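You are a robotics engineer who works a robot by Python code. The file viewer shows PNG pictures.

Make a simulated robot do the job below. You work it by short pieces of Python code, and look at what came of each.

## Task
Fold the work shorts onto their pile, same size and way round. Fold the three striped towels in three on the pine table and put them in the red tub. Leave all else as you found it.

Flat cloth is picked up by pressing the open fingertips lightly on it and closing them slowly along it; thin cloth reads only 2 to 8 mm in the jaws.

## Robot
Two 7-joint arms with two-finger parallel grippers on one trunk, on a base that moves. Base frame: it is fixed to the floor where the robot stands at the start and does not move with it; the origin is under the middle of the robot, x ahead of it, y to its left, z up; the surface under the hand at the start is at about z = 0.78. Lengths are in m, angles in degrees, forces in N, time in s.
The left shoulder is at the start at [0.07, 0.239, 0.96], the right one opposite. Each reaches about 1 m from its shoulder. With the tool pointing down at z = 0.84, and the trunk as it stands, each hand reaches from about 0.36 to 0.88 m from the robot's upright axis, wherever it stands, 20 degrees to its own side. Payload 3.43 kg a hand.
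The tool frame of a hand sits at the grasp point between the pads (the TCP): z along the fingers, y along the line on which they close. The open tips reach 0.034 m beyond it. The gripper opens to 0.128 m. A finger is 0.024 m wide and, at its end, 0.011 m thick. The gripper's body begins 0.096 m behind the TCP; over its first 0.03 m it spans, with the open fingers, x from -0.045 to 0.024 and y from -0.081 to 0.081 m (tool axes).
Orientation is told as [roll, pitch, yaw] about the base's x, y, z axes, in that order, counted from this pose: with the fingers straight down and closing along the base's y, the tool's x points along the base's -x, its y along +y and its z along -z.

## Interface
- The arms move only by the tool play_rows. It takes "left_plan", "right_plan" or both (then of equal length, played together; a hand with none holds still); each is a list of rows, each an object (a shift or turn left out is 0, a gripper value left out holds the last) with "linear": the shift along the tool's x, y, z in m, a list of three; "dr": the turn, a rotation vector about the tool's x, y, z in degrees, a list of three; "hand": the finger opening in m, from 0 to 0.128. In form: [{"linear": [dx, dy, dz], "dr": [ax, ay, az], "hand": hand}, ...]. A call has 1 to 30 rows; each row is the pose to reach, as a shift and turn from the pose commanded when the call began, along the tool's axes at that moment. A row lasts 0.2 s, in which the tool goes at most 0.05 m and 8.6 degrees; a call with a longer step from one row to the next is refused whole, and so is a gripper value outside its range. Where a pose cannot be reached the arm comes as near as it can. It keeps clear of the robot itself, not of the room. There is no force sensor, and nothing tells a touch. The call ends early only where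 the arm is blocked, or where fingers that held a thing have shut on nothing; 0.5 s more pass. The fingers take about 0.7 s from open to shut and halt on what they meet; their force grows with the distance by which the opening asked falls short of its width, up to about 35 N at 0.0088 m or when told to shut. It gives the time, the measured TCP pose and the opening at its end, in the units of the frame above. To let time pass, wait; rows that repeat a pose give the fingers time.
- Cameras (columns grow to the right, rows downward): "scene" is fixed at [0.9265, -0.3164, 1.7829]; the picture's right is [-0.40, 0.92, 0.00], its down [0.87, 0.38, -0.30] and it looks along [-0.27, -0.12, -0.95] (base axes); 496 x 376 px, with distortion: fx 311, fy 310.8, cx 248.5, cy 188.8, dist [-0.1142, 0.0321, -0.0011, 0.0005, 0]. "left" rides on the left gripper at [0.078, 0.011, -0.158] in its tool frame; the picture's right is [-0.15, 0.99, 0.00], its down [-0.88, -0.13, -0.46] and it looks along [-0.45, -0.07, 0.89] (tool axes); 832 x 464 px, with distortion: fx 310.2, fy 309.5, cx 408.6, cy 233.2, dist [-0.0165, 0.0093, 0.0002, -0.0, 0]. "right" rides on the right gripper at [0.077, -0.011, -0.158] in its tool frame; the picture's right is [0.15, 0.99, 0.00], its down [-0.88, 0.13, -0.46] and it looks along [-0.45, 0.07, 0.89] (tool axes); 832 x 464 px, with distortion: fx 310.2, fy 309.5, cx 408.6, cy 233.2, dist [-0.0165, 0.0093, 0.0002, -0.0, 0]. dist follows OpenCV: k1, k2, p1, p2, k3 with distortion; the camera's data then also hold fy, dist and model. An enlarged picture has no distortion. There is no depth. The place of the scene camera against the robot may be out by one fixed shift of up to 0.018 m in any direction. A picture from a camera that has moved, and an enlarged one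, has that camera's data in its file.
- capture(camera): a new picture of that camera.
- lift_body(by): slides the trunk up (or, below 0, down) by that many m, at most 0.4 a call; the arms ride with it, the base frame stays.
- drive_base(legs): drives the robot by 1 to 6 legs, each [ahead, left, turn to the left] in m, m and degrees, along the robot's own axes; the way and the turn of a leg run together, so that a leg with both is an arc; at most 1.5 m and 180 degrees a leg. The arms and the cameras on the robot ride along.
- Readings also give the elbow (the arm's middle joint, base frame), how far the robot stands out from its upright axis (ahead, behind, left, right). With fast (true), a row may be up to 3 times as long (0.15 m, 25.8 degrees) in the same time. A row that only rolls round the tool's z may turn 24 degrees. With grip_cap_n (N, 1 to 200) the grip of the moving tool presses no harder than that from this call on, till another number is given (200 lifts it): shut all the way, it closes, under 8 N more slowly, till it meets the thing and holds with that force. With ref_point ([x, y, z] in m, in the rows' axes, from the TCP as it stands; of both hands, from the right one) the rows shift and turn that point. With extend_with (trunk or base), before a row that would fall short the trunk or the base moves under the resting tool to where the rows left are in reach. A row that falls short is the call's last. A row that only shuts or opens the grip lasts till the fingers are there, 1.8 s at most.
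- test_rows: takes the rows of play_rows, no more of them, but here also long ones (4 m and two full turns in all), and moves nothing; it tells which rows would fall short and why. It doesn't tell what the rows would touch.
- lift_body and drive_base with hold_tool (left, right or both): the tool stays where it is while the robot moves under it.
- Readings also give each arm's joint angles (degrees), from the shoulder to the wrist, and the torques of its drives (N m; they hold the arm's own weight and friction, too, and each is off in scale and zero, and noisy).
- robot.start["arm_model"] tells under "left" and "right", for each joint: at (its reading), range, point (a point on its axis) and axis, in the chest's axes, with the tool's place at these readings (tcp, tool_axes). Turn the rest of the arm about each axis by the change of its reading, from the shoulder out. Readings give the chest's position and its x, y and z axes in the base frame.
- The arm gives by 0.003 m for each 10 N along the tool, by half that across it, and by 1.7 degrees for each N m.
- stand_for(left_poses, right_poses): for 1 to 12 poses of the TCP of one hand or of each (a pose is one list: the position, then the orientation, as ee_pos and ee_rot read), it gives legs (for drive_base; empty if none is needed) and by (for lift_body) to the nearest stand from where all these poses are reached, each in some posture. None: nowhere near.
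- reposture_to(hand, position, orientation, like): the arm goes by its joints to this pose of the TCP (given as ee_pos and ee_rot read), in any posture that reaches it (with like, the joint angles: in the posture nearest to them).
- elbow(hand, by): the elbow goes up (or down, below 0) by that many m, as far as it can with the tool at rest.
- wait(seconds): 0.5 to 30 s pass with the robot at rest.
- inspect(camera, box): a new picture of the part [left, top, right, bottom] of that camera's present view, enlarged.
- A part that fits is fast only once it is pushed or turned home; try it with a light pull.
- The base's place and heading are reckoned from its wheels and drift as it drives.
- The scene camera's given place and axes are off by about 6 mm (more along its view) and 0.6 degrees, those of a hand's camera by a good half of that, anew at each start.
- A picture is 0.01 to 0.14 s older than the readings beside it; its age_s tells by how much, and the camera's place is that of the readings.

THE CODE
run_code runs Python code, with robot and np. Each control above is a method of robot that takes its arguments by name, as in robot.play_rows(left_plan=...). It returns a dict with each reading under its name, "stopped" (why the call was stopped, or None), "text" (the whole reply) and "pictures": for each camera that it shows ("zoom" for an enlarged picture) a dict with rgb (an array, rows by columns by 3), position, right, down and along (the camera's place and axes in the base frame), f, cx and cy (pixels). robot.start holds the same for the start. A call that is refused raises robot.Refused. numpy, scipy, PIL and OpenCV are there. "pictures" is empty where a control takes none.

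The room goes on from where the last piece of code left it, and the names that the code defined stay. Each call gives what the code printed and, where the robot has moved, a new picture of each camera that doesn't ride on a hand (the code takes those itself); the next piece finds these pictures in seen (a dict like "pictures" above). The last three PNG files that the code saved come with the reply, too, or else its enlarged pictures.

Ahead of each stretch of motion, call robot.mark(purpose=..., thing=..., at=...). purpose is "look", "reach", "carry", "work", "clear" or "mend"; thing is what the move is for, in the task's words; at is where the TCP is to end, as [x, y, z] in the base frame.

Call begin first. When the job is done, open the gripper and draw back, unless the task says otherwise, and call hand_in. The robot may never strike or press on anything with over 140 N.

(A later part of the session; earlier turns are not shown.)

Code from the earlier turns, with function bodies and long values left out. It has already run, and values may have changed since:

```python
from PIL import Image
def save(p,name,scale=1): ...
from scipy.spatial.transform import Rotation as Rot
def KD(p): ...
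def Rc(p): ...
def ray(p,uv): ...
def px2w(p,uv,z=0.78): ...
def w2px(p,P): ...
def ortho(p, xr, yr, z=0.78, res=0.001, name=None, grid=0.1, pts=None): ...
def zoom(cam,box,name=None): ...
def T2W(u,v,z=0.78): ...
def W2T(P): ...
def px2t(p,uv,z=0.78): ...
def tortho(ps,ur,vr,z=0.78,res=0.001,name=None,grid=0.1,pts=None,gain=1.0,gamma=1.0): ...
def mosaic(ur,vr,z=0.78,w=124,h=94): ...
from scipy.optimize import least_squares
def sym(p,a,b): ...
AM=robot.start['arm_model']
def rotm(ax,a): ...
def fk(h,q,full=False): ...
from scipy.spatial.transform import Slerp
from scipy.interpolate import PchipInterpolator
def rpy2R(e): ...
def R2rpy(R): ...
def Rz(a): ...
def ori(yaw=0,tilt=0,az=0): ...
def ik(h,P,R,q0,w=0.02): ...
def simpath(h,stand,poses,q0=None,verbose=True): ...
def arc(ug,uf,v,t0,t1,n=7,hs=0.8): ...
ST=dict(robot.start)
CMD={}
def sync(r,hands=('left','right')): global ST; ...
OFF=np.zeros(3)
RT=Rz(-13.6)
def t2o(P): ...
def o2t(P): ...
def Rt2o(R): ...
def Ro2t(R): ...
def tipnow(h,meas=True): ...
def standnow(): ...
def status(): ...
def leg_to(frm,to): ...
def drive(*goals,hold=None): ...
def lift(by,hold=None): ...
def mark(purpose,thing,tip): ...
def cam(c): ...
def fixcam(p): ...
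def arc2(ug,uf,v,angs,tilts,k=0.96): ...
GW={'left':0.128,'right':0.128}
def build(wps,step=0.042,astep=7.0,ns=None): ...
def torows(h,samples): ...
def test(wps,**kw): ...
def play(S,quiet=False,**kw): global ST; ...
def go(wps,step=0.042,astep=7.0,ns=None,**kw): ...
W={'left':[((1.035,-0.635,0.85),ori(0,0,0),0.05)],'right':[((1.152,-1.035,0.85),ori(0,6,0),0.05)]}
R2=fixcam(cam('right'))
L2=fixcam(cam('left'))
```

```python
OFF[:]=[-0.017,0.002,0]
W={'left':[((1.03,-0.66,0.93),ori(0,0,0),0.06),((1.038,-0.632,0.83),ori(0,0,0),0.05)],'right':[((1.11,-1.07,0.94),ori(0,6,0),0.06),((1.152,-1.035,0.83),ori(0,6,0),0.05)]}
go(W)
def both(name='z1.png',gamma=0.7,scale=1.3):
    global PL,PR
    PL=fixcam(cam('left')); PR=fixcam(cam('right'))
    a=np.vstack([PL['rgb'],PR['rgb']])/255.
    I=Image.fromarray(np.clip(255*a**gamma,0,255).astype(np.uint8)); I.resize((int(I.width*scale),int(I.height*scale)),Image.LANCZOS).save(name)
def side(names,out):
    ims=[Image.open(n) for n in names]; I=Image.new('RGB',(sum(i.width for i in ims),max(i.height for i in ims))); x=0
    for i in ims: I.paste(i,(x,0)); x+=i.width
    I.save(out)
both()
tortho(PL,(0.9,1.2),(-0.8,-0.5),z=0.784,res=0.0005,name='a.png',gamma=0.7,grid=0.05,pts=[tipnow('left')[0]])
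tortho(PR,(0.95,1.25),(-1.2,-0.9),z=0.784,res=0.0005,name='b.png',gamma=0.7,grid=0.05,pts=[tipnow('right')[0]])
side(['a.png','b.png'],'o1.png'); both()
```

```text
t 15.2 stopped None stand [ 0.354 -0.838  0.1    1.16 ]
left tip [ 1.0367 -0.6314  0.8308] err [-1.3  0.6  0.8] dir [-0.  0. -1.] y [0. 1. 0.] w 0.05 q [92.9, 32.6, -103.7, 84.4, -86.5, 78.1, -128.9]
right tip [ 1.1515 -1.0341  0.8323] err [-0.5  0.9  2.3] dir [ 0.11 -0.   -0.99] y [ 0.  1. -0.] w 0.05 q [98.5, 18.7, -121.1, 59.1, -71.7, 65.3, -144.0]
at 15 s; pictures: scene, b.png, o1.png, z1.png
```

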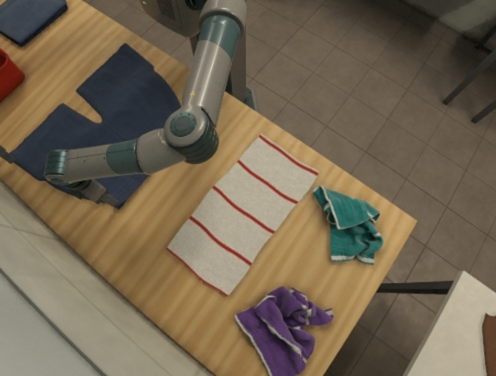

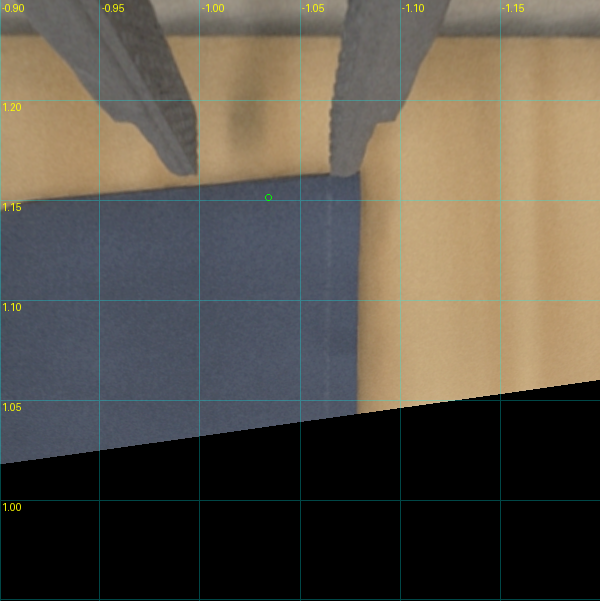

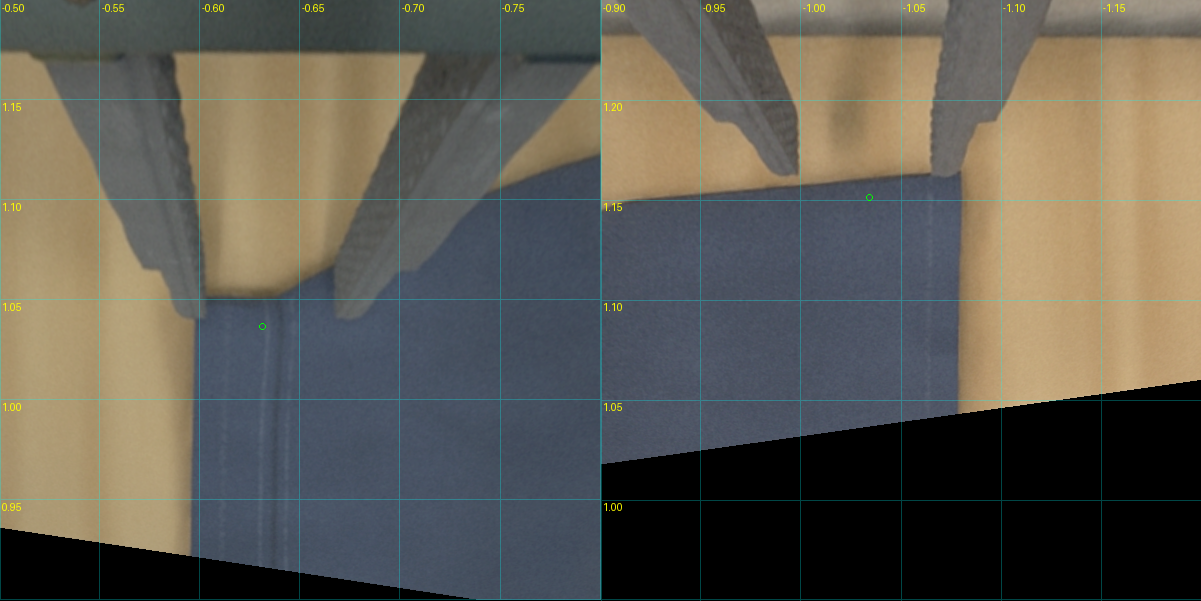

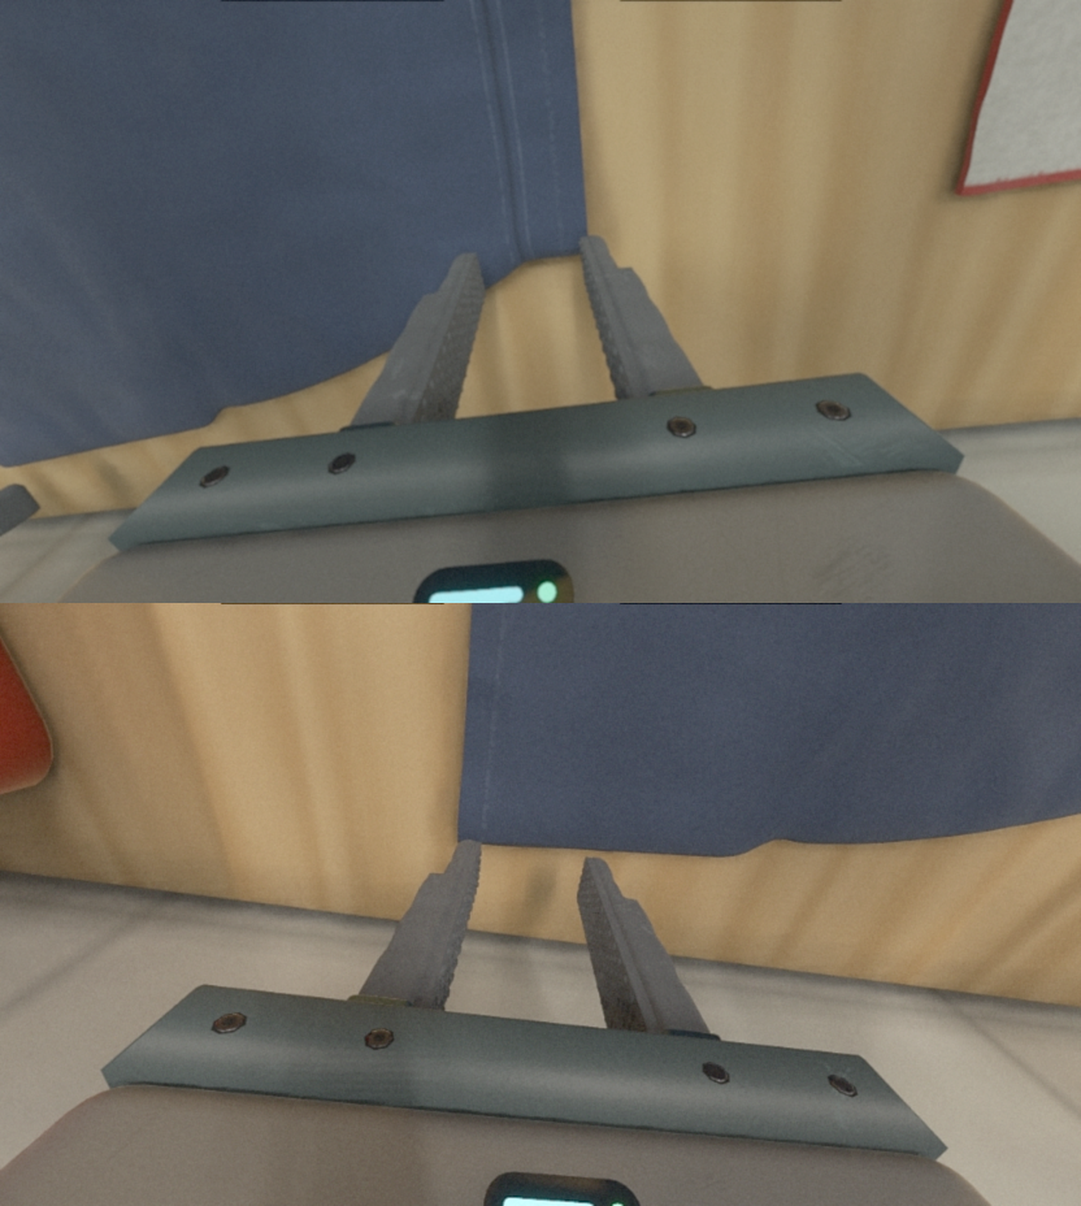

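```python
def force(h,r1,r0):
    q=r1[h+'_joint angles']; p,R,pts,axs=fk(h,q,True)
    J=np.vstack([np.cross(axs,p-pts).T]); dt=np.array(r1[h+'_joint torques'])-np.array(r0[h+'_joint torques'])
    return -np.linalg.lstsq(J.T,dt,rcond=None)[0]
r0=ST
gl=np.array([1.039,-0.636,0]); gr=np.array([1.148,-1.040,0])
r1=go({'left':[(gl+[0,0,0.80],None),(gl+[0,0,0.781],None)],'right':[(gr+[0,0,0.80],ori(0,2,0)),(gr+[0,0,0.780],ori(0,2,0))]},ns=[2,3])
for h in ['left','right']: print(force(h,r1,r0).round(1),r0[h+'_joint torques'],r1[h+'_joint torques'])
def tipzoom(name='z1.png',box=(290,120,530,290)):
    ims=[]
    for h in ['left','right']:
        z=zoom(h,list(box)); ims.append(np.clip(255*(z['rgb']/255.)**0.7,0,255).astype(np.uint8))
    Image.fromarray(np.vstack(ims)).save(name)
tipzoom()
```

```text
t 16.8 stopped None stand [ 0.354 -0.838  0.1    1.16 ]
left tip [ 1.0374 -0.6355  0.7837] err [-1.6  0.5  2.7] dir [ 0.  0. -1.] y [0. 1. 0.] w 0.05 q [88.9, 31.4, -104.6, 82.5, -89.2, 74.8, -128.9]
right tip [ 1.1476 -1.0393  0.7833] err [-0.4  0.7  3.3] dir [ 0.04 -0.01 -1.  ] y [-0.    1.   -0.01] w 0.05 q [92.7, 16.2, -119.9, 50.7, -70.1, 67.5, -149.8]
[-0.4 -0.3  4.1] [26.45, 0.16, 6.66, -1.4, 0.08, 0.08, 0.12] [23.86, 0.67, 5.56, -1.49, 0.12, -0.15, 0.08]
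[-0.9 -0.3  2.6] [32.87, -2.23, 9.33, -2.21, -0.12, -0.15, 0.14] [31.45, -2.77, 8.37, -2.1, -0.22, -0.25, 0.2]
at 17 s; pictures: scene, z1.png
```

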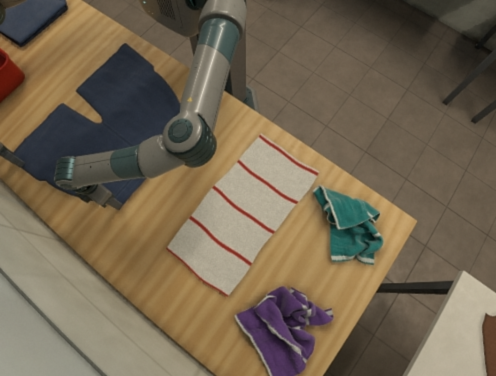

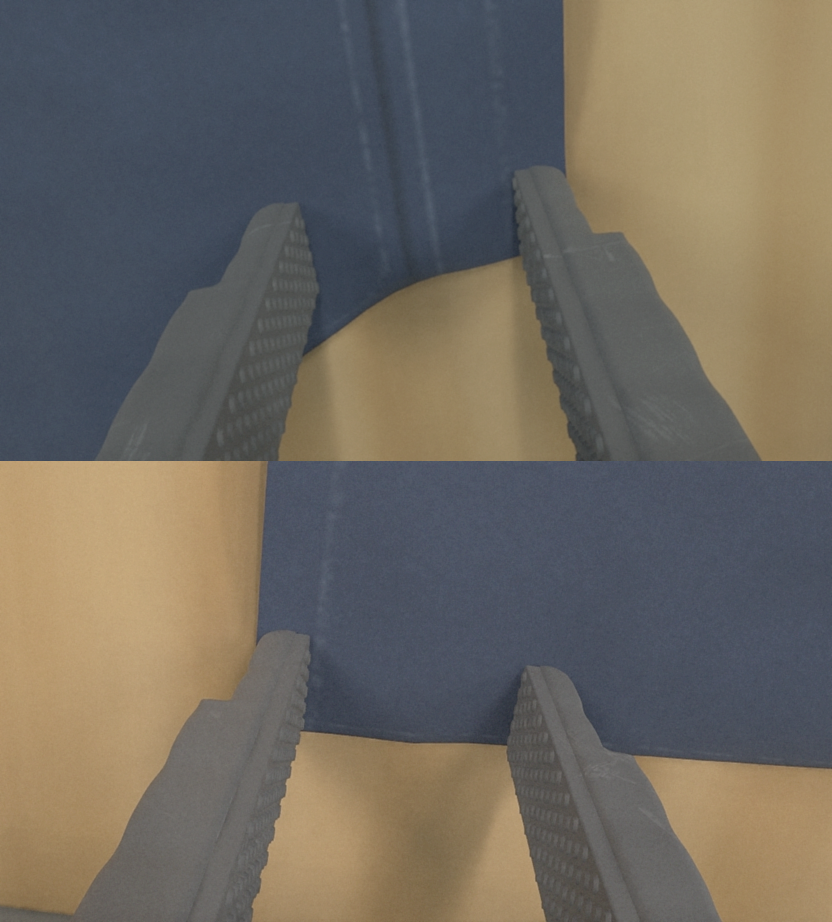

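```python
mark('work','work shorts',(1.09,-0.84,0.78))
r2=go({'left':[(gl+[0,0,0.780],None,0.0),None],'right':[(gr+[0,0,0.779],None,0.0),None]},ns=[8,1])
tipzoom()
```

```text
t 24.0 stopped None stand [ 0.354 -0.838  0.1    1.16 ]
left tip [ 1.0373 -0.6364  0.7839] err [-1.7 -0.4  3.9] dir [ 0. -0. -1.] y [ 0.01  1.   -0.  ] w 0.0078 q [88.8, 31.5, -104.5, 82.7, -89.3, 74.6, -128.9]
right tip [ 1.1472 -1.0384  0.783 ] err [-0.8  1.6  4. ] dir [ 0.04  0.   -1.  ] y [-0.  1.  0.] w 0.0019 q [92.4, 16.2, -119.6, 50.3, -69.8, 67.7, -150.0]
at 24 s; pictures: scene, z1.png
```

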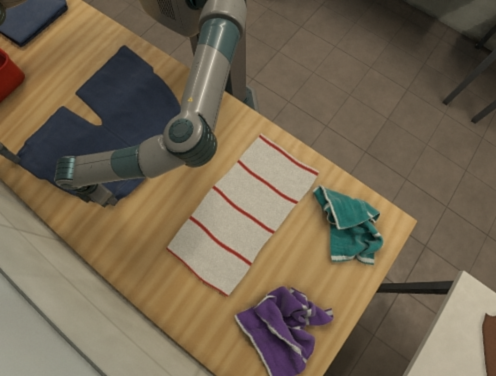

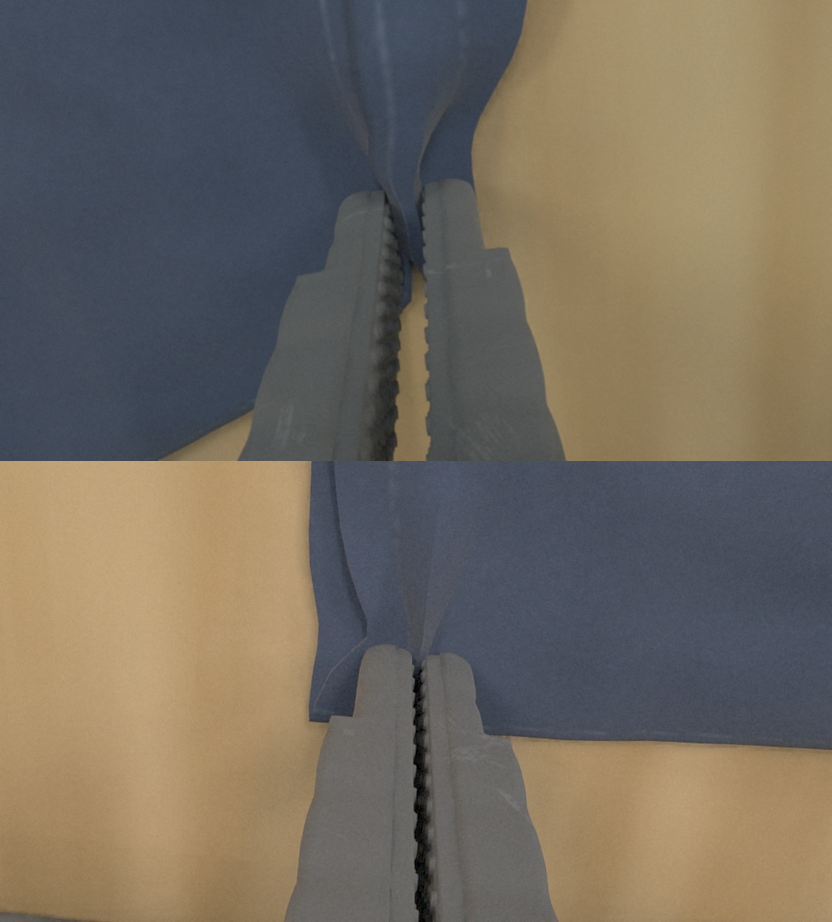

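```python
mark('work','work shorts',(0.995,-0.84,0.97))
W={'left':[((1.034,-0.638,0.82),ori(0,2,0)),((1.02,-0.640,0.865),ori(0,8,0)),((0.993,-0.642,0.905),ori(0,16,0))],
   'right':[((1.140,-1.038,0.845),ori(0,4,0)),((1.095,-1.036,0.945),ori(0,9,0)),((0.993,-1.032,1.035),ori(0,16,0))]}
go(W,step=0.03)
both()
def sc(name='z2.png',box=(0,20,260,230),k=2.2,gamma=0.75):
    z=zoom('scene',list(box)); I=Image.fromarray(np.clip(255*(z['rgb']/255.)**gamma,0,255).astype(np.uint8)); I.resize((int(I.width*k),int(I.height*k)),Image.LANCZOS).save(name); return z
_=sc()
```

```text
t 26.8 stopped None stand [ 0.354 -0.838  0.1    1.16 ]
left tip [ 0.9912 -0.6417  0.9061] err [-1.8  0.3  1.1] dir [ 0.27 -0.   -0.96] y [ 0.  1. -0.] w 0.0073 q [101.3, 41.0, -104.2, 111.0, -99.7, 75.0, -108.3]
right tip [ 0.9921 -1.031   1.0367] err [-0.9  1.   1.7] dir [ 0.28 -0.   -0.96] y [ 0.  1. -0.] w 0.0019 q [128.4, 34.4, -122.6, 106.9, -77.3, 66.8, -115.2]
at 27 s; pictures: scene, z1.png, z2.png
```

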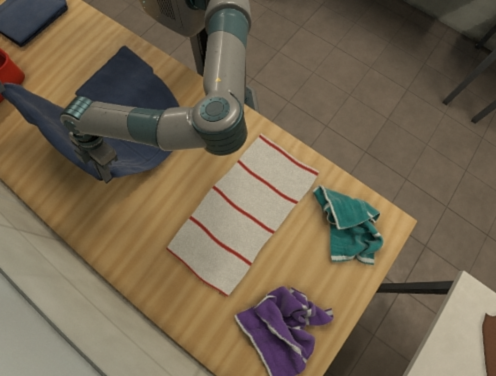

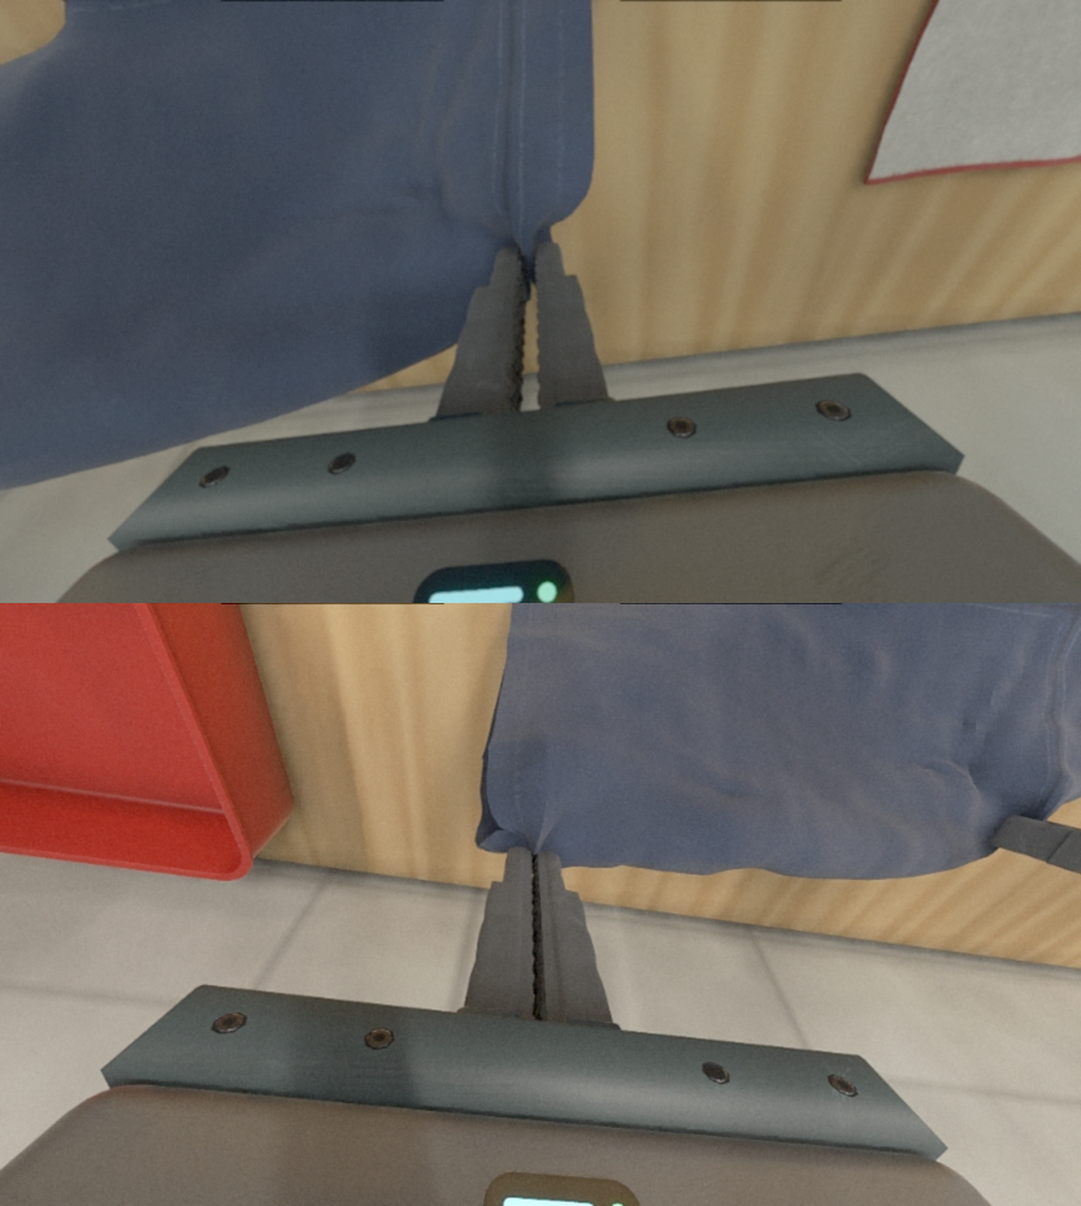

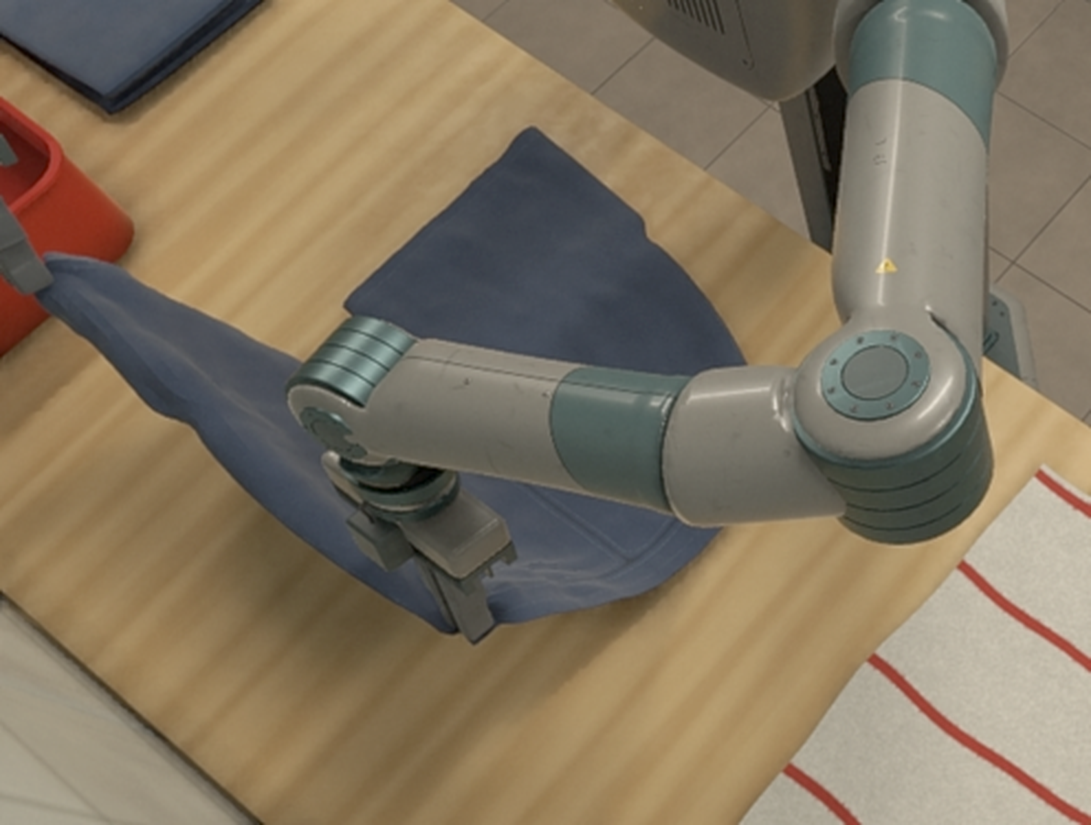

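```python
r=robot.capture(camera='scene'); print(r['text'])
status()
z=sc()
print(px2t(z,np.array([[533,126],[345,303]])/2.2).round(3))
```

```text
taken
t 26.8 stopped None stand [ 0.354 -0.838  0.1    1.16 ]
left tip [ 0.9912 -0.6417  0.9061] err [-1.8  0.3  1.1] dir [ 0.27 -0.   -0.96] y [ 0.  1. -0.] w 0.0073 q [101.3, 41.0, -104.2, 111.0, -99.7, 75.0, -108.3]
right tip [ 0.9921 -1.031   1.0367] err [-0.9  1.   1.7] dir [ 0.28 -0.   -0.96] y [ 0.  1. -0.] w 0.0019 q [128.4, 34.4, -122.6, 106.9, -77.3, 66.8, -115.2]
[[ 0.539 -1.065  0.78 ]
 [ 0.822 -1.061  0.78 ]]
at 27 s; pictures: z2.png
```

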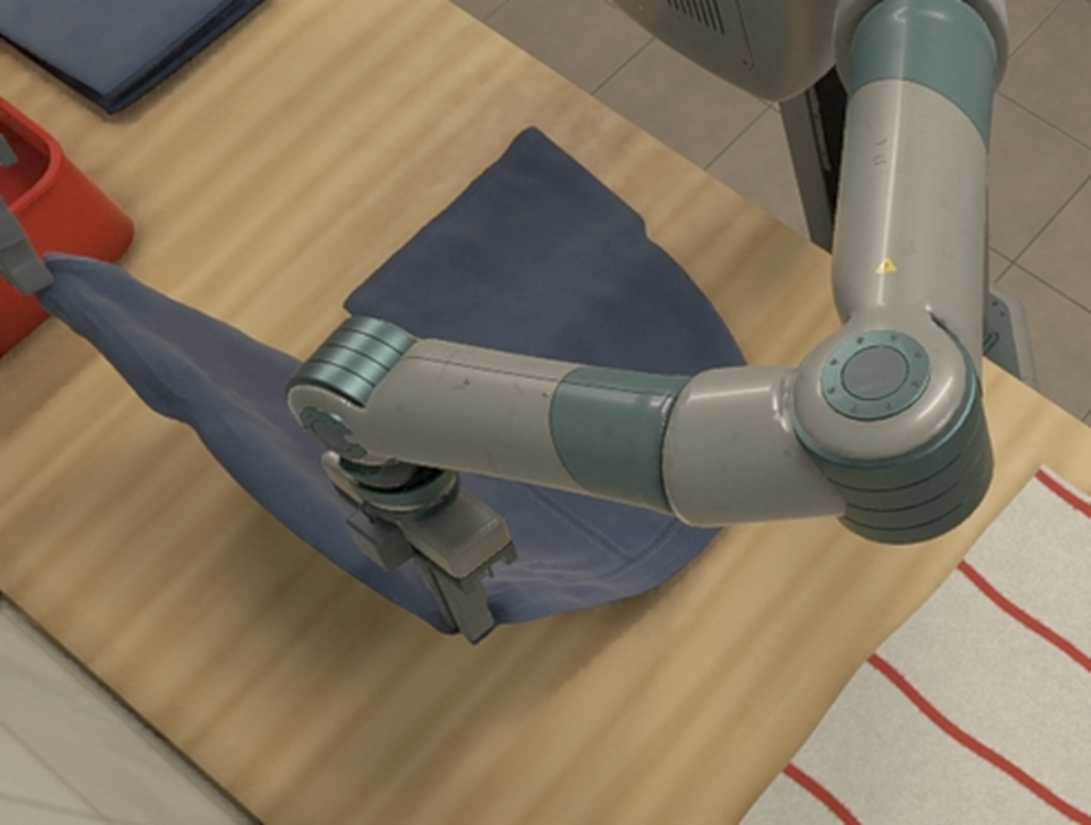

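```python
mark('work','work shorts',(0.72,-0.84,0.97))
drive((0.08,-0.838,0.1))
both(); z=sc()
```

```text
t 29.9 stopped None stand [ 0.071 -0.837 -0.2    1.16 ]
left tip [ 0.7119 -0.6427  0.9071] err [0. 0. 0.] dir [ 0.27 -0.   -0.96] y [ 0.  1. -0.] w 0.0073 q [101.4, 41.0, -104.2, 111.1, -99.7, 75.0, -108.3]
right tip [ 0.7122 -1.0322  1.038 ] err [0. 0. 0.] dir [ 0.28 -0.   -0.96] y [ 0.  1. -0.] w 0.0019 q [128.5, 34.5, -122.6, 107.2, -77.4, 66.8, -115.0]
at 30 s; pictures: scene, z1.png, z2.png
```

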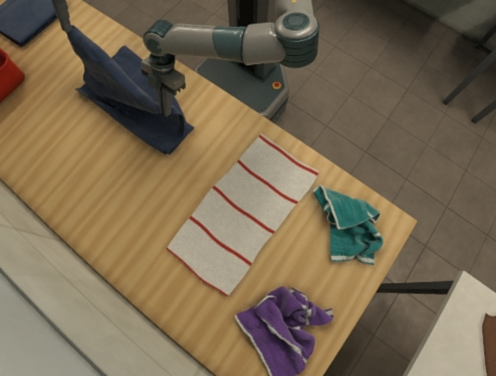

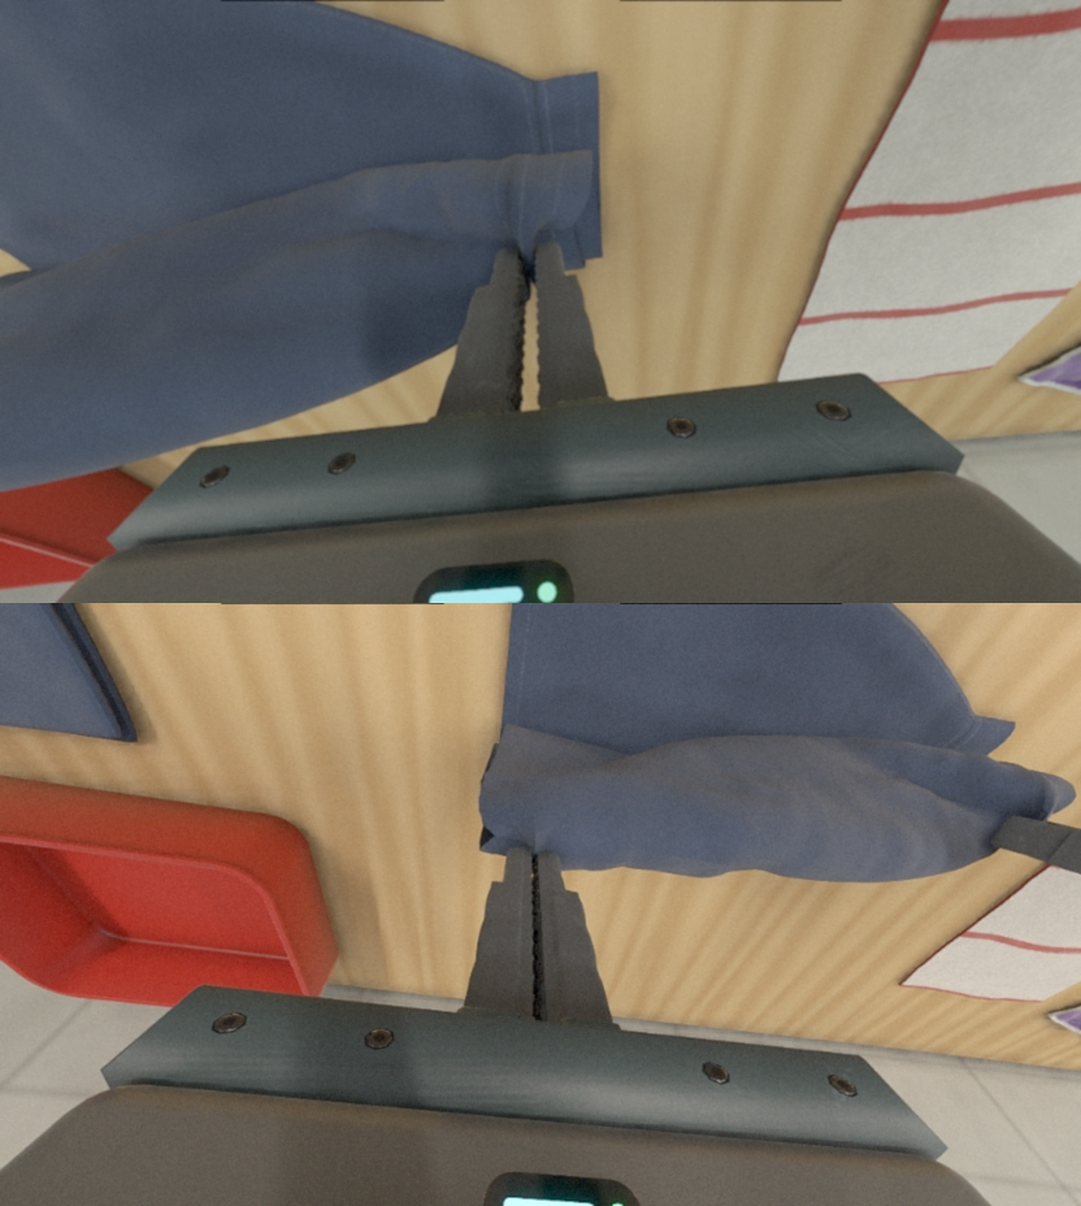

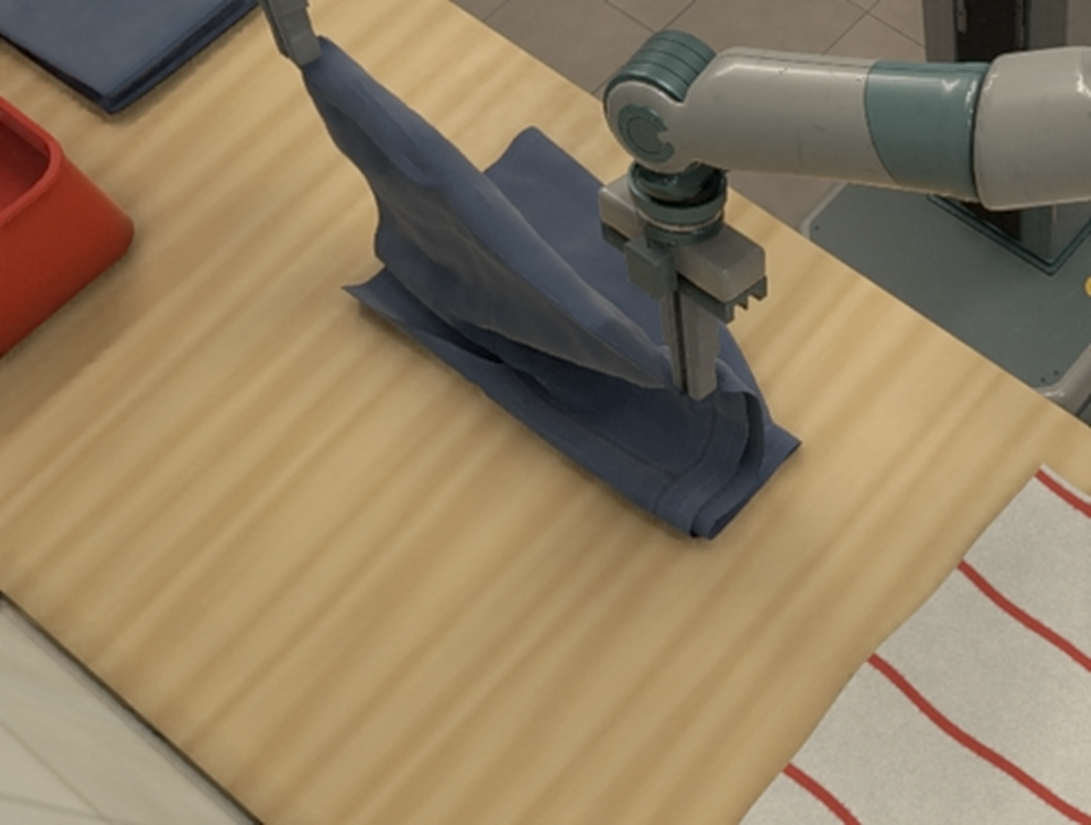

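```python
print('L near waist corner',px2t(PL,np.array([[597,72],[537,82]])/1.3,0.784).round(3),'towel',px2t(PL,np.array([[779,378]])/1.3).round(3))
print('R near waist corner',px2t(PR,np.array([[1015,721-603],[505,720-603],[135,741-603]])/1.3,0.784).round(3))
print('scene',px2t(z,np.array([[801,444],[533,126],[343,288],[712,540]])/2.2,0.784).round(3))
def layW(tl,tr,ul=0.668,ur=0.553):
    return {'left':[((0.685,-0.640,0.875),ori(0,0.62*tl,0)),((0.668,-0.638,0.835),ori(0,0.87*tl,0)),((ul,-0.636,0.803),ori(0,tl,0))],
   'right':[((0.625,-1.030,0.96),ori(0,0.62*tr,0)),((0.568,-1.028,0.87),ori(0,0.87*tr,0)),((ur,-1.028,0.803),ori(0,tr,0))]}
for t in [45,55,65]: test(layW(t,t),step=0.03)
```

```text
L near waist corner [[ 0.66  -0.589  0.784]
 [ 0.66  -0.627  0.784]] towel [[ 1.036 -0.376  0.78 ]]
R near waist corner [[ 0.657 -0.589  0.784]
 [ 0.728 -1.068  0.784]
 [ 0.808 -1.462  0.784]]
scene [[ 0.661 -0.574  0.784]
 [ 0.541 -1.061  0.784]
 [ 0.811 -1.072  0.784]
 [ 0.793 -0.575  0.784]]
11 rows; right hand would fall short: row 7, 8, 9, 10, 11 (row 7: joint 4 at its end (1 is at the shoulder); short by 0.022 m and 2.0 degrees; the last pose is in reach with the trunk moved by 0.05 m; with extend_with the robot looks for a place from which the rows are in reach)
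11 rows; left hand would fall short: row 10, 11 (row 10: joint 5 at its end (1 is at the shoulder); short by 0.013 m and 3.0 degrees; another posture of the arm reaches the last pose; with extend_with the robot looks for a place from which the rows are in reach)
right hand would fall short: row 6, 7, 8, 9, 10, 11 (row 6: joint 4 at its end (1 is at the shoulder); short by 0.021 m and 3.0 degrees; the last pose is in reach with the trunk moved by 0.05 m; with extend_with the robot looks for a place from which the rows are in reach)
11 rows; left hand would fall short: row 8, 9, 10, 11 (row 8: joint 5 at its end (1 is at the shoulder); short by 0.011 m and 3.0 degrees; another posture of the arm reaches the last pose; with extend_with the robot looks for a place from which the rows are in reach)
right hand would fall short: row 5, 6, 7, 8, 9, 10, 11 (row 5: joint 4 at its end (1 is at the shoulder); short by 0.013 m and 2.0 degrees; the last pose is in reach with the trunk moved by 0.05 m; with extend_with the robot looks for a place from which the rows are in reach)
at 30 s; pictures: scene
```

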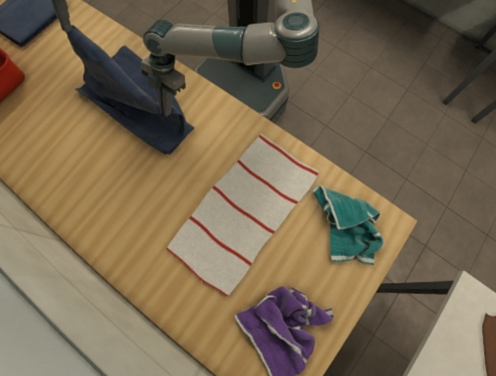

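```python
def gpath(uf,ut,v,tilts,n=6):
    r=uf-ut
    return [((uf-r*s,v,0.80+r*(1-s)),ori(0,t,0)) for s,t in zip(np.linspace(0,1,n),np.linspace(*tilts,n))]
for zc in [1.23,1.27]:
    st=(0.071,-0.837,0,zc); print(st)
    simpath('left',st,gpath(0.87,0.67,-0.63,(35,50),4),ST['left_joint angles'])
    simpath('right',st,gpath(0.87,0.555,-1.03,(35,50),5),ST['right_joint angles'])
```

```text
(0.071, -0.837, 0, 1.23)
left [ 0.87 -0.63  1.  ] q [  95.   36. -100.   93. -118.   66. -115.] err 0.000 0.0 mg 46 elbow [ 0.5  -0.37  1.26] wrist [ 0.72 -0.63  1.22]
left [ 0.8  -0.63  0.93] q [  87.   42. -100.  109. -136.   68. -100.] err 0.000 0.0 mg 28 elbow [ 0.48 -0.33  1.2 ] wrist [ 0.63 -0.63  1.14]
left [ 0.74 -0.63  0.87] q [  77.   45. -103.  120. -156.   73.  -87.] err 0.000 0.0 mg 8 elbow [ 0.46 -0.32  1.15] wrist [ 0.55 -0.63  1.06]
left [ 0.67 -0.63  0.8 ] q [  93.   28. -146.  126. -163.   77.  -44.] err 0.036 11.0 mg 1 elbow [ 0.53 -0.41  1.22] wrist [ 0.46 -0.64  0.98]
right [ 0.87 -1.03  1.12] q [ 106.   34. -100.   91. -106.   70. -119.] err 0.000 0.0 mg 45 elbow [ 0.5  -1.29  1.33] wrist [ 0.72 -1.03  1.34]
right [ 0.79 -1.03  1.04] q [  98.   41.  -99.  112. -123.   73. -102.] err 0.000 0.0 mg 32 elbow [ 0.48 -1.33  1.28] wrist [ 0.62 -1.03  1.25]
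right [ 0.71 -1.03  0.96] q [  87.   45. -100.  128. -142.   80.  -89.] err 0.000 0.0 mg 16 elbow [ 0.46 -1.36  1.21] wrist [ 0.53 -1.03  1.16]
right [ 0.63 -1.03  0.88] q [  86.   42. -121.  138. -163.   84.  -68.] err 0.001 0.3 mg 1 elbow [ 0.47 -1.34  1.19] wrist [ 0.44 -1.03  1.07]
right [ 0.56 -1.03  0.8 ] q [  86.   22. -146.  141. -163.   99.  -36.] err 0.024 12.4 mg 1 elbow [ 0.54 -1.22  1.18] wrist [ 0.36 -1.01  0.99]
(0.071, -0.837, 0, 1.27)
left [ 0.87 -0.63  1.  ] q [  92.   36. -101.   92. -121.   63. -113.] err 0.000 0.0 mg 43 elbow [ 0.5  -0.37  1.28] wrist [ 0.72 -0.63  1.22]
left [ 0.8  -0.63  0.93] q [  82.   41. -101.  108. -141.   66.  -99.] err 0.000 0.0 mg 23 elbow [ 0.48 -0.34  1.22] wrist [ 0.63 -0.63  1.14]
left [ 0.74 -0.63  0.87] q [  76.   43. -108.  117. -161.   69.  -83.] err 0.000 0.0 mg 3 elbow [ 0.46 -0.33  1.18] wrist [ 0.55 -0.63  1.06]
left [ 0.67 -0.63  0.8 ] q [  89.   26. -146.  122. -163.   76.  -41.] err 0.037 13.3 mg 1 elbow [ 0.53 -0.42  1.23] wrist [ 0.47 -0.64  0.98]
right [ 0.87 -1.03  1.12] q [ 103.   35. -100.   92. -110.   69. -117.] err 0.000 0.0 mg 46 elbow [ 0.5  -1.29  1.35] wrist [ 0.72 -1.03  1.34]
right [ 0.79 -1.03  1.04] q [  94.   41. -100.  112. -128.   72. -101.] err 0.000 0.0 mg 32 elbow [ 0.48 -1.33  1.29] wrist [ 0.62 -1.03  1.25]
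right [ 0.71 -1.03  0.96] q [  82.   45. -101.  126. -147.   78.  -88.] err 0.000 0.0 mg 17 elbow [ 0.46 -1.35  1.22] wrist [ 0.53 -1.03  1.16]
right [ 0.63 -1.03  0.88] q [  92.   34. -137.  134. -163.   80.  -54.] err 0.018 4.8 mg 1 elbow [ 0.51 -1.3   1.26] wrist [ 0.44 -1.03  1.07]
right [ 0.56 -1.03  0.8 ] q [  82.   20. -146.  136. -163.   97.  -34.] err 0.020 14.0 mg 1 elbow [ 0.54 -1.21  1.19] wrist [ 0.36 -1.    1.  ]
at 30 s; pictures: none, as the robot has not moved
```

```python
def bestik(h,stand,tip,R,q0=None,n=12,seed=0):
    u0,v0,hd,zc=stand; Rb=Rz(hd); o=np.array([u0,v0,zc]); P=Rb.T@(np.array(tip)-0.034*R[:,2]-o); Rr=Rb.T@R
    rg=np.array(AM[h]['range']); mid=rg.mean(1); half=(rg[:,1]-rg[:,0])/2; rng=np.random.default_rng(seed); res=[]
    def f(q):
        p,r=fk(h,q); return np.r_[(p-P)*100,Rot.from_matrix(r@Rr.T).as_rotvec()*25,0.15*((q-mid)/half)**4]
    for i in range(n):
        x0=np.clip(q0,rg[:,0]+1,rg[:,1]-1) if (i==0 and q0 is not None) else mid+half*rng.uniform(-.8,.8,7)
        s=least_squares(f,x0,bounds=(rg[:,0],rg[:,1]),max_nfev=60); e=np.linalg.norm(s.fun[:6])
        res.append((e,np.minimum(s.x-rg[:,0],rg[:,1]-s.x).min(),s.x,Rb@fk(h,s.x,True)[2][3]+o))
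    return res
for st in [(0.071,-0.837,0,1.16),(-0.04,-0.837,0,1.16),(-0.10,-0.837,0,1.16)]:
    for h,tip in [('left',(0.67,-0.63,0.80)),('right',(0.555,-1.03,0.80))]:
        for t in [45,55,62]:
            e,m,q,el=bestik(h,st,tip,ori(0,t,0),ST[h+'_joint angles'],n=1)[0]
            print(st[0],h,t,'e %.2f m %.0f'%(e,m),q.round(0),el.round(2))
```

```text
0.071 left 45 e 0.00 m 3 [  71.   48. -100.  132. -161.   82.  -86.] [ 0.43 -0.3   1.05]
0.071 left 55 e 2.68 m 0 [ 103.   24. -147.  132. -164.   81.  -41.] [ 0.53 -0.44  1.22]
0.071 left 62 e 4.51 m 0 [ 100.   19. -147.  132. -164.   91.  -37.] [ 0.55 -0.47  1.2 ]
0.071 right 45 e 2.42 m 0 [  97.   27. -143.  144. -164.   89.  -43.] [ 0.53 -1.25  1.18]
0.071 right 55 e 3.70 m 0 [  93.   16. -147.  144. -164.  105.  -31.] [ 0.56 -1.17  1.15]
0.071 right 62 e 4.64 m 0 [  89.   12. -147.  144. -164.  115.  -28.] [ 0.56 -1.15  1.13]
-0.04 left 45 e 0.00 m 11 [  76.   43.  -99.  113. -153.   69.  -93.] [ 0.35 -0.33  1.07]
-0.04 left 55 e 1.30 m 0 [  93.   35. -129.  115. -164.   66.  -65.] [ 0.39 -0.37  1.16]
-0.04 left 62 e 3.57 m 0 [ 102.   21. -147.  115. -164.   71.  -43.] [ 0.43 -0.46  1.22]
-0.04 right 45 e 0.00 m 3 [  73.   46. -102.  132. -161.   83.  -83.] [ 0.33 -1.36  1.06]
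-0.04 right 55 e 2.42 m 0 [ 102.   22. -147.  133. -164.   83.  -40.] [ 0.43 -1.22  1.22]
-0.04 right 62 e 4.17 m 0 [  99.   18. -147.  132. -164.   92.  -36.] [ 0.44 -1.19  1.2 ]
-0.1 left 45 e 0.00 m 15 [  78.   39. -100.  101. -149.   62.  -98.] [ 0.31 -0.35  1.08]
-0.1 left 55 e 0.38 m 0 [  88.   36. -121.  104. -164.   59.  -73.] [ 0.33 -0.37  1.13]
-0.1 left 62 e 2.93 m 0 [ 102.   20. -147.  104. -164.   61.  -45.] [ 0.37 -0.47  1.22]
-0.1 right 45 e 0.00 m 7 [  75.   44. -100.  122. -157.   76.  -88.] [ 0.28 -1.35  1.07]
-0.1 right 55 e 1.84 m 0 [ 103.   23. -147.  124. -164.   72.  -43.] [ 0.36 -1.23  1.23]
-0.1 right 62 e 3.78 m 0 [ 101.   19. -147.  123. -164.   81.  -39.] [ 0.37 -1.2   1.22]
at 30 s; pictures: none, as the robot has not moved
```

```python
for st in [(0.071,-0.837,0,1.16),(-0.06,-0.837,0,1.16),(-0.06,-0.837,0,1.0)]:
    for h,tip,s in [('left',(0.67,-0.63,0.80),1),('right',(0.555,-1.03,0.80),-1)]:
        for t,a in [(50,0),(50,12),(58,12),(58,20)]:
            e,m,q,el=bestik(h,st,tip,ori(s*a,t,s*a),ST[h+'_joint angles'],n=1)[0]
            print(st[0],st[3],h,t,a,'e %.2f m %.0f'%(e,m),q.round(0),el.round(2))
```

```text
0.071 1.16 left 50 0 e 1.08 m 0 [  92.   39. -129.  132. -164.   79.  -63.] [ 0.49 -0.35  1.16]
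0.071 1.16 left 50 12 e 0.00 m 3 [  85.   36. -121.  131. -161.   92.  -59.] [ 0.5  -0.37  1.11]
0.071 1.16 left 58 12 e 0.01 m 0 [  97.   20. -146.  131. -164.   94.  -32.] [ 0.55 -0.46  1.19]
0.071 1.16 left 58 20 e 0.00 m 6 [  91.   22. -135.  128. -158.  101.  -36.] [ 0.54 -0.45  1.15]
0.071 1.16 right 50 0 e 3.06 m 0 [  96.   20. -147.  144. -164.   96.  -35.] [ 0.55 -1.2   1.18]
0.071 1.16 right 50 12 e 1.16 m 0 [  89.   21. -138.  144. -159.  108.  -33.] [ 0.54 -1.21  1.13]
0.071 1.16 right 58 12 e 0.66 m 0 [  89.   14. -147.  144. -163.  115.  -22.] [ 0.56 -1.16  1.13]
0.071 1.16 right 58 20 e 0.07 m 0 [  91.    6. -147.  142. -149.  115.   -9.] [ 0.57 -1.1   1.14]
-0.06 1.16 left 50 0 e 0.00 m 4 [  74.   42.  -99.  111. -160.   67.  -91.] [ 0.33 -0.33  1.06]
-0.06 1.16 left 50 12 e 0.00 m 8 [  84.   34. -113.  109. -156.   76.  -72.] [ 0.37 -0.38  1.11]
-0.06 1.16 left 58 12 e 0.00 m 0 [  90.   29. -127.  110. -164.   78.  -57.] [ 0.39 -0.41  1.14]
-0.06 1.16 left 58 20 e 0.00 m 6 [  89.   26. -125.  107. -158.   85.  -54.] [ 0.4  -0.43  1.13]
-0.06 1.16 right 50 0 e 0.67 m 0 [  94.   36. -132.  130. -164.   77.  -60.] [ 0.37 -1.31  1.17]
-0.06 1.16 right 50 12 e 0.00 m 4 [  86.   34. -121.  128. -160.   90.  -59.] [ 0.38 -1.29  1.12]
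-0.06 1.16 right 58 12 e 0.00 m 0 [  95.   23. -140.  128. -164.   93.  -38.] [ 0.41 -1.22  1.17]
-0.06 1.16 right 58 20 e 0.00 m 7 [  91.   21. -134.  125. -157.   99.  -38.] [ 0.41 -1.21  1.15]
-0.06 1.0 left 50 0 e 0.00 m 23 [  93.   44.  -99.  118. -141.   73.  -96.] [ 0.34 -0.32  1.01]
-0.06 1.0 left 50 12 e 0.00 m 25 [ 100.   37. -108.  116. -139.   80.  -80.] [ 0.36 -0.36  1.05]
-0.06 1.0 left 58 12 e 0.00 m 14 [ 100.   36. -113.  119. -150.   83.  -72.] [ 0.37 -0.37  1.05]
-0.06 1.0 left 58 20 e 0.00 m 20 [ 104.   30. -118.  116. -144.   88.  -63.] [ 0.38 -0.41  1.08]
-0.06 1.0 right 50 0 e 0.00 m 6 [  96.   46. -103.  138. -144.   85.  -82.] [ 0.32 -1.36  1.03]
-0.06 1.0 right 50 12 e 0.00 m 8 [ 106.   36. -115.  136. -138.   91.  -63.] [ 0.36 -1.3   1.09]
-0.06 1.0 right 58 12 e 0.00 m 5 [ 106.   33. -122.  139. -148.   96.  -55.] [ 0.37 -1.28  1.09]
-0.06 1.0 right 58 20 e 0.00 m 8 [ 111.   25. -127.  136. -139.   97.  -43.] [ 0.39 -1.23  1.13]
at 30 s; pictures: none, as the robot has not moved
```

```python
mark('mend','work shorts',(0.89,-0.83,1.02))
W={'left':[((0.79,-0.636,0.995),ori(2,26,2)),((0.893,-0.632,0.965),ori(5,38,5))],
   'right':[((0.79,-1.028,1.10),ori(-2,26,-2)),((0.885,-1.025,1.07),ori(-5,38,-5))]}
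go(W,step=0.03)
z=sc('a.png')
mark('work','work shorts',(0.89,-0.83,1.02))
drive((-0.06,-0.837,-0.2),hold='both')
both(); z=sc()
```

```text
t 32.6 stopped None stand [ 0.071 -0.837 -0.2    1.16 ]
left tip [ 0.893  -0.6321  0.9645] err [-0.  -0.1 -0.5] dir [ 0.61  0.05 -0.79] y [-0.08  1.   -0.  ] w 0.0071 q [100.7, 34.3, -103.6, 92.2, -117.4, 66.2, -108.6]
right tip [ 0.8852 -1.0249  1.0698] err [ 0.2  0.1 -0.2] dir [ 0.61 -0.06 -0.79] y [ 0.09  1.   -0.  ] w 0.0019 q [123.7, 26.1, -125.0, 90.4, -96.9, 56.0, -107.8]
t 37.2 stopped None stand [-0.057 -0.842 -0.1    1.16 ]
left tip [ 0.896  -0.631   0.9645] err [0. 0. 0.] dir [ 0.61  0.06 -0.79] y [-0.09  1.    0.  ] w 0.0071 q [95.9, 19.6, -100.3, 54.1, -108.0, 58.1, -132.3]
right tip [ 0.8885 -1.0236  1.0692] err [0. 0. 0.] dir [ 0.61 -0.06 -0.79] y [ 0.09  1.   -0.  ] w 0.0019 q [110.8, 14.5, -118.2, 51.9, -86.5, 56.2, -134.9]
at 38 s; pictures: scene, a.png, z1.png, z2.png
```

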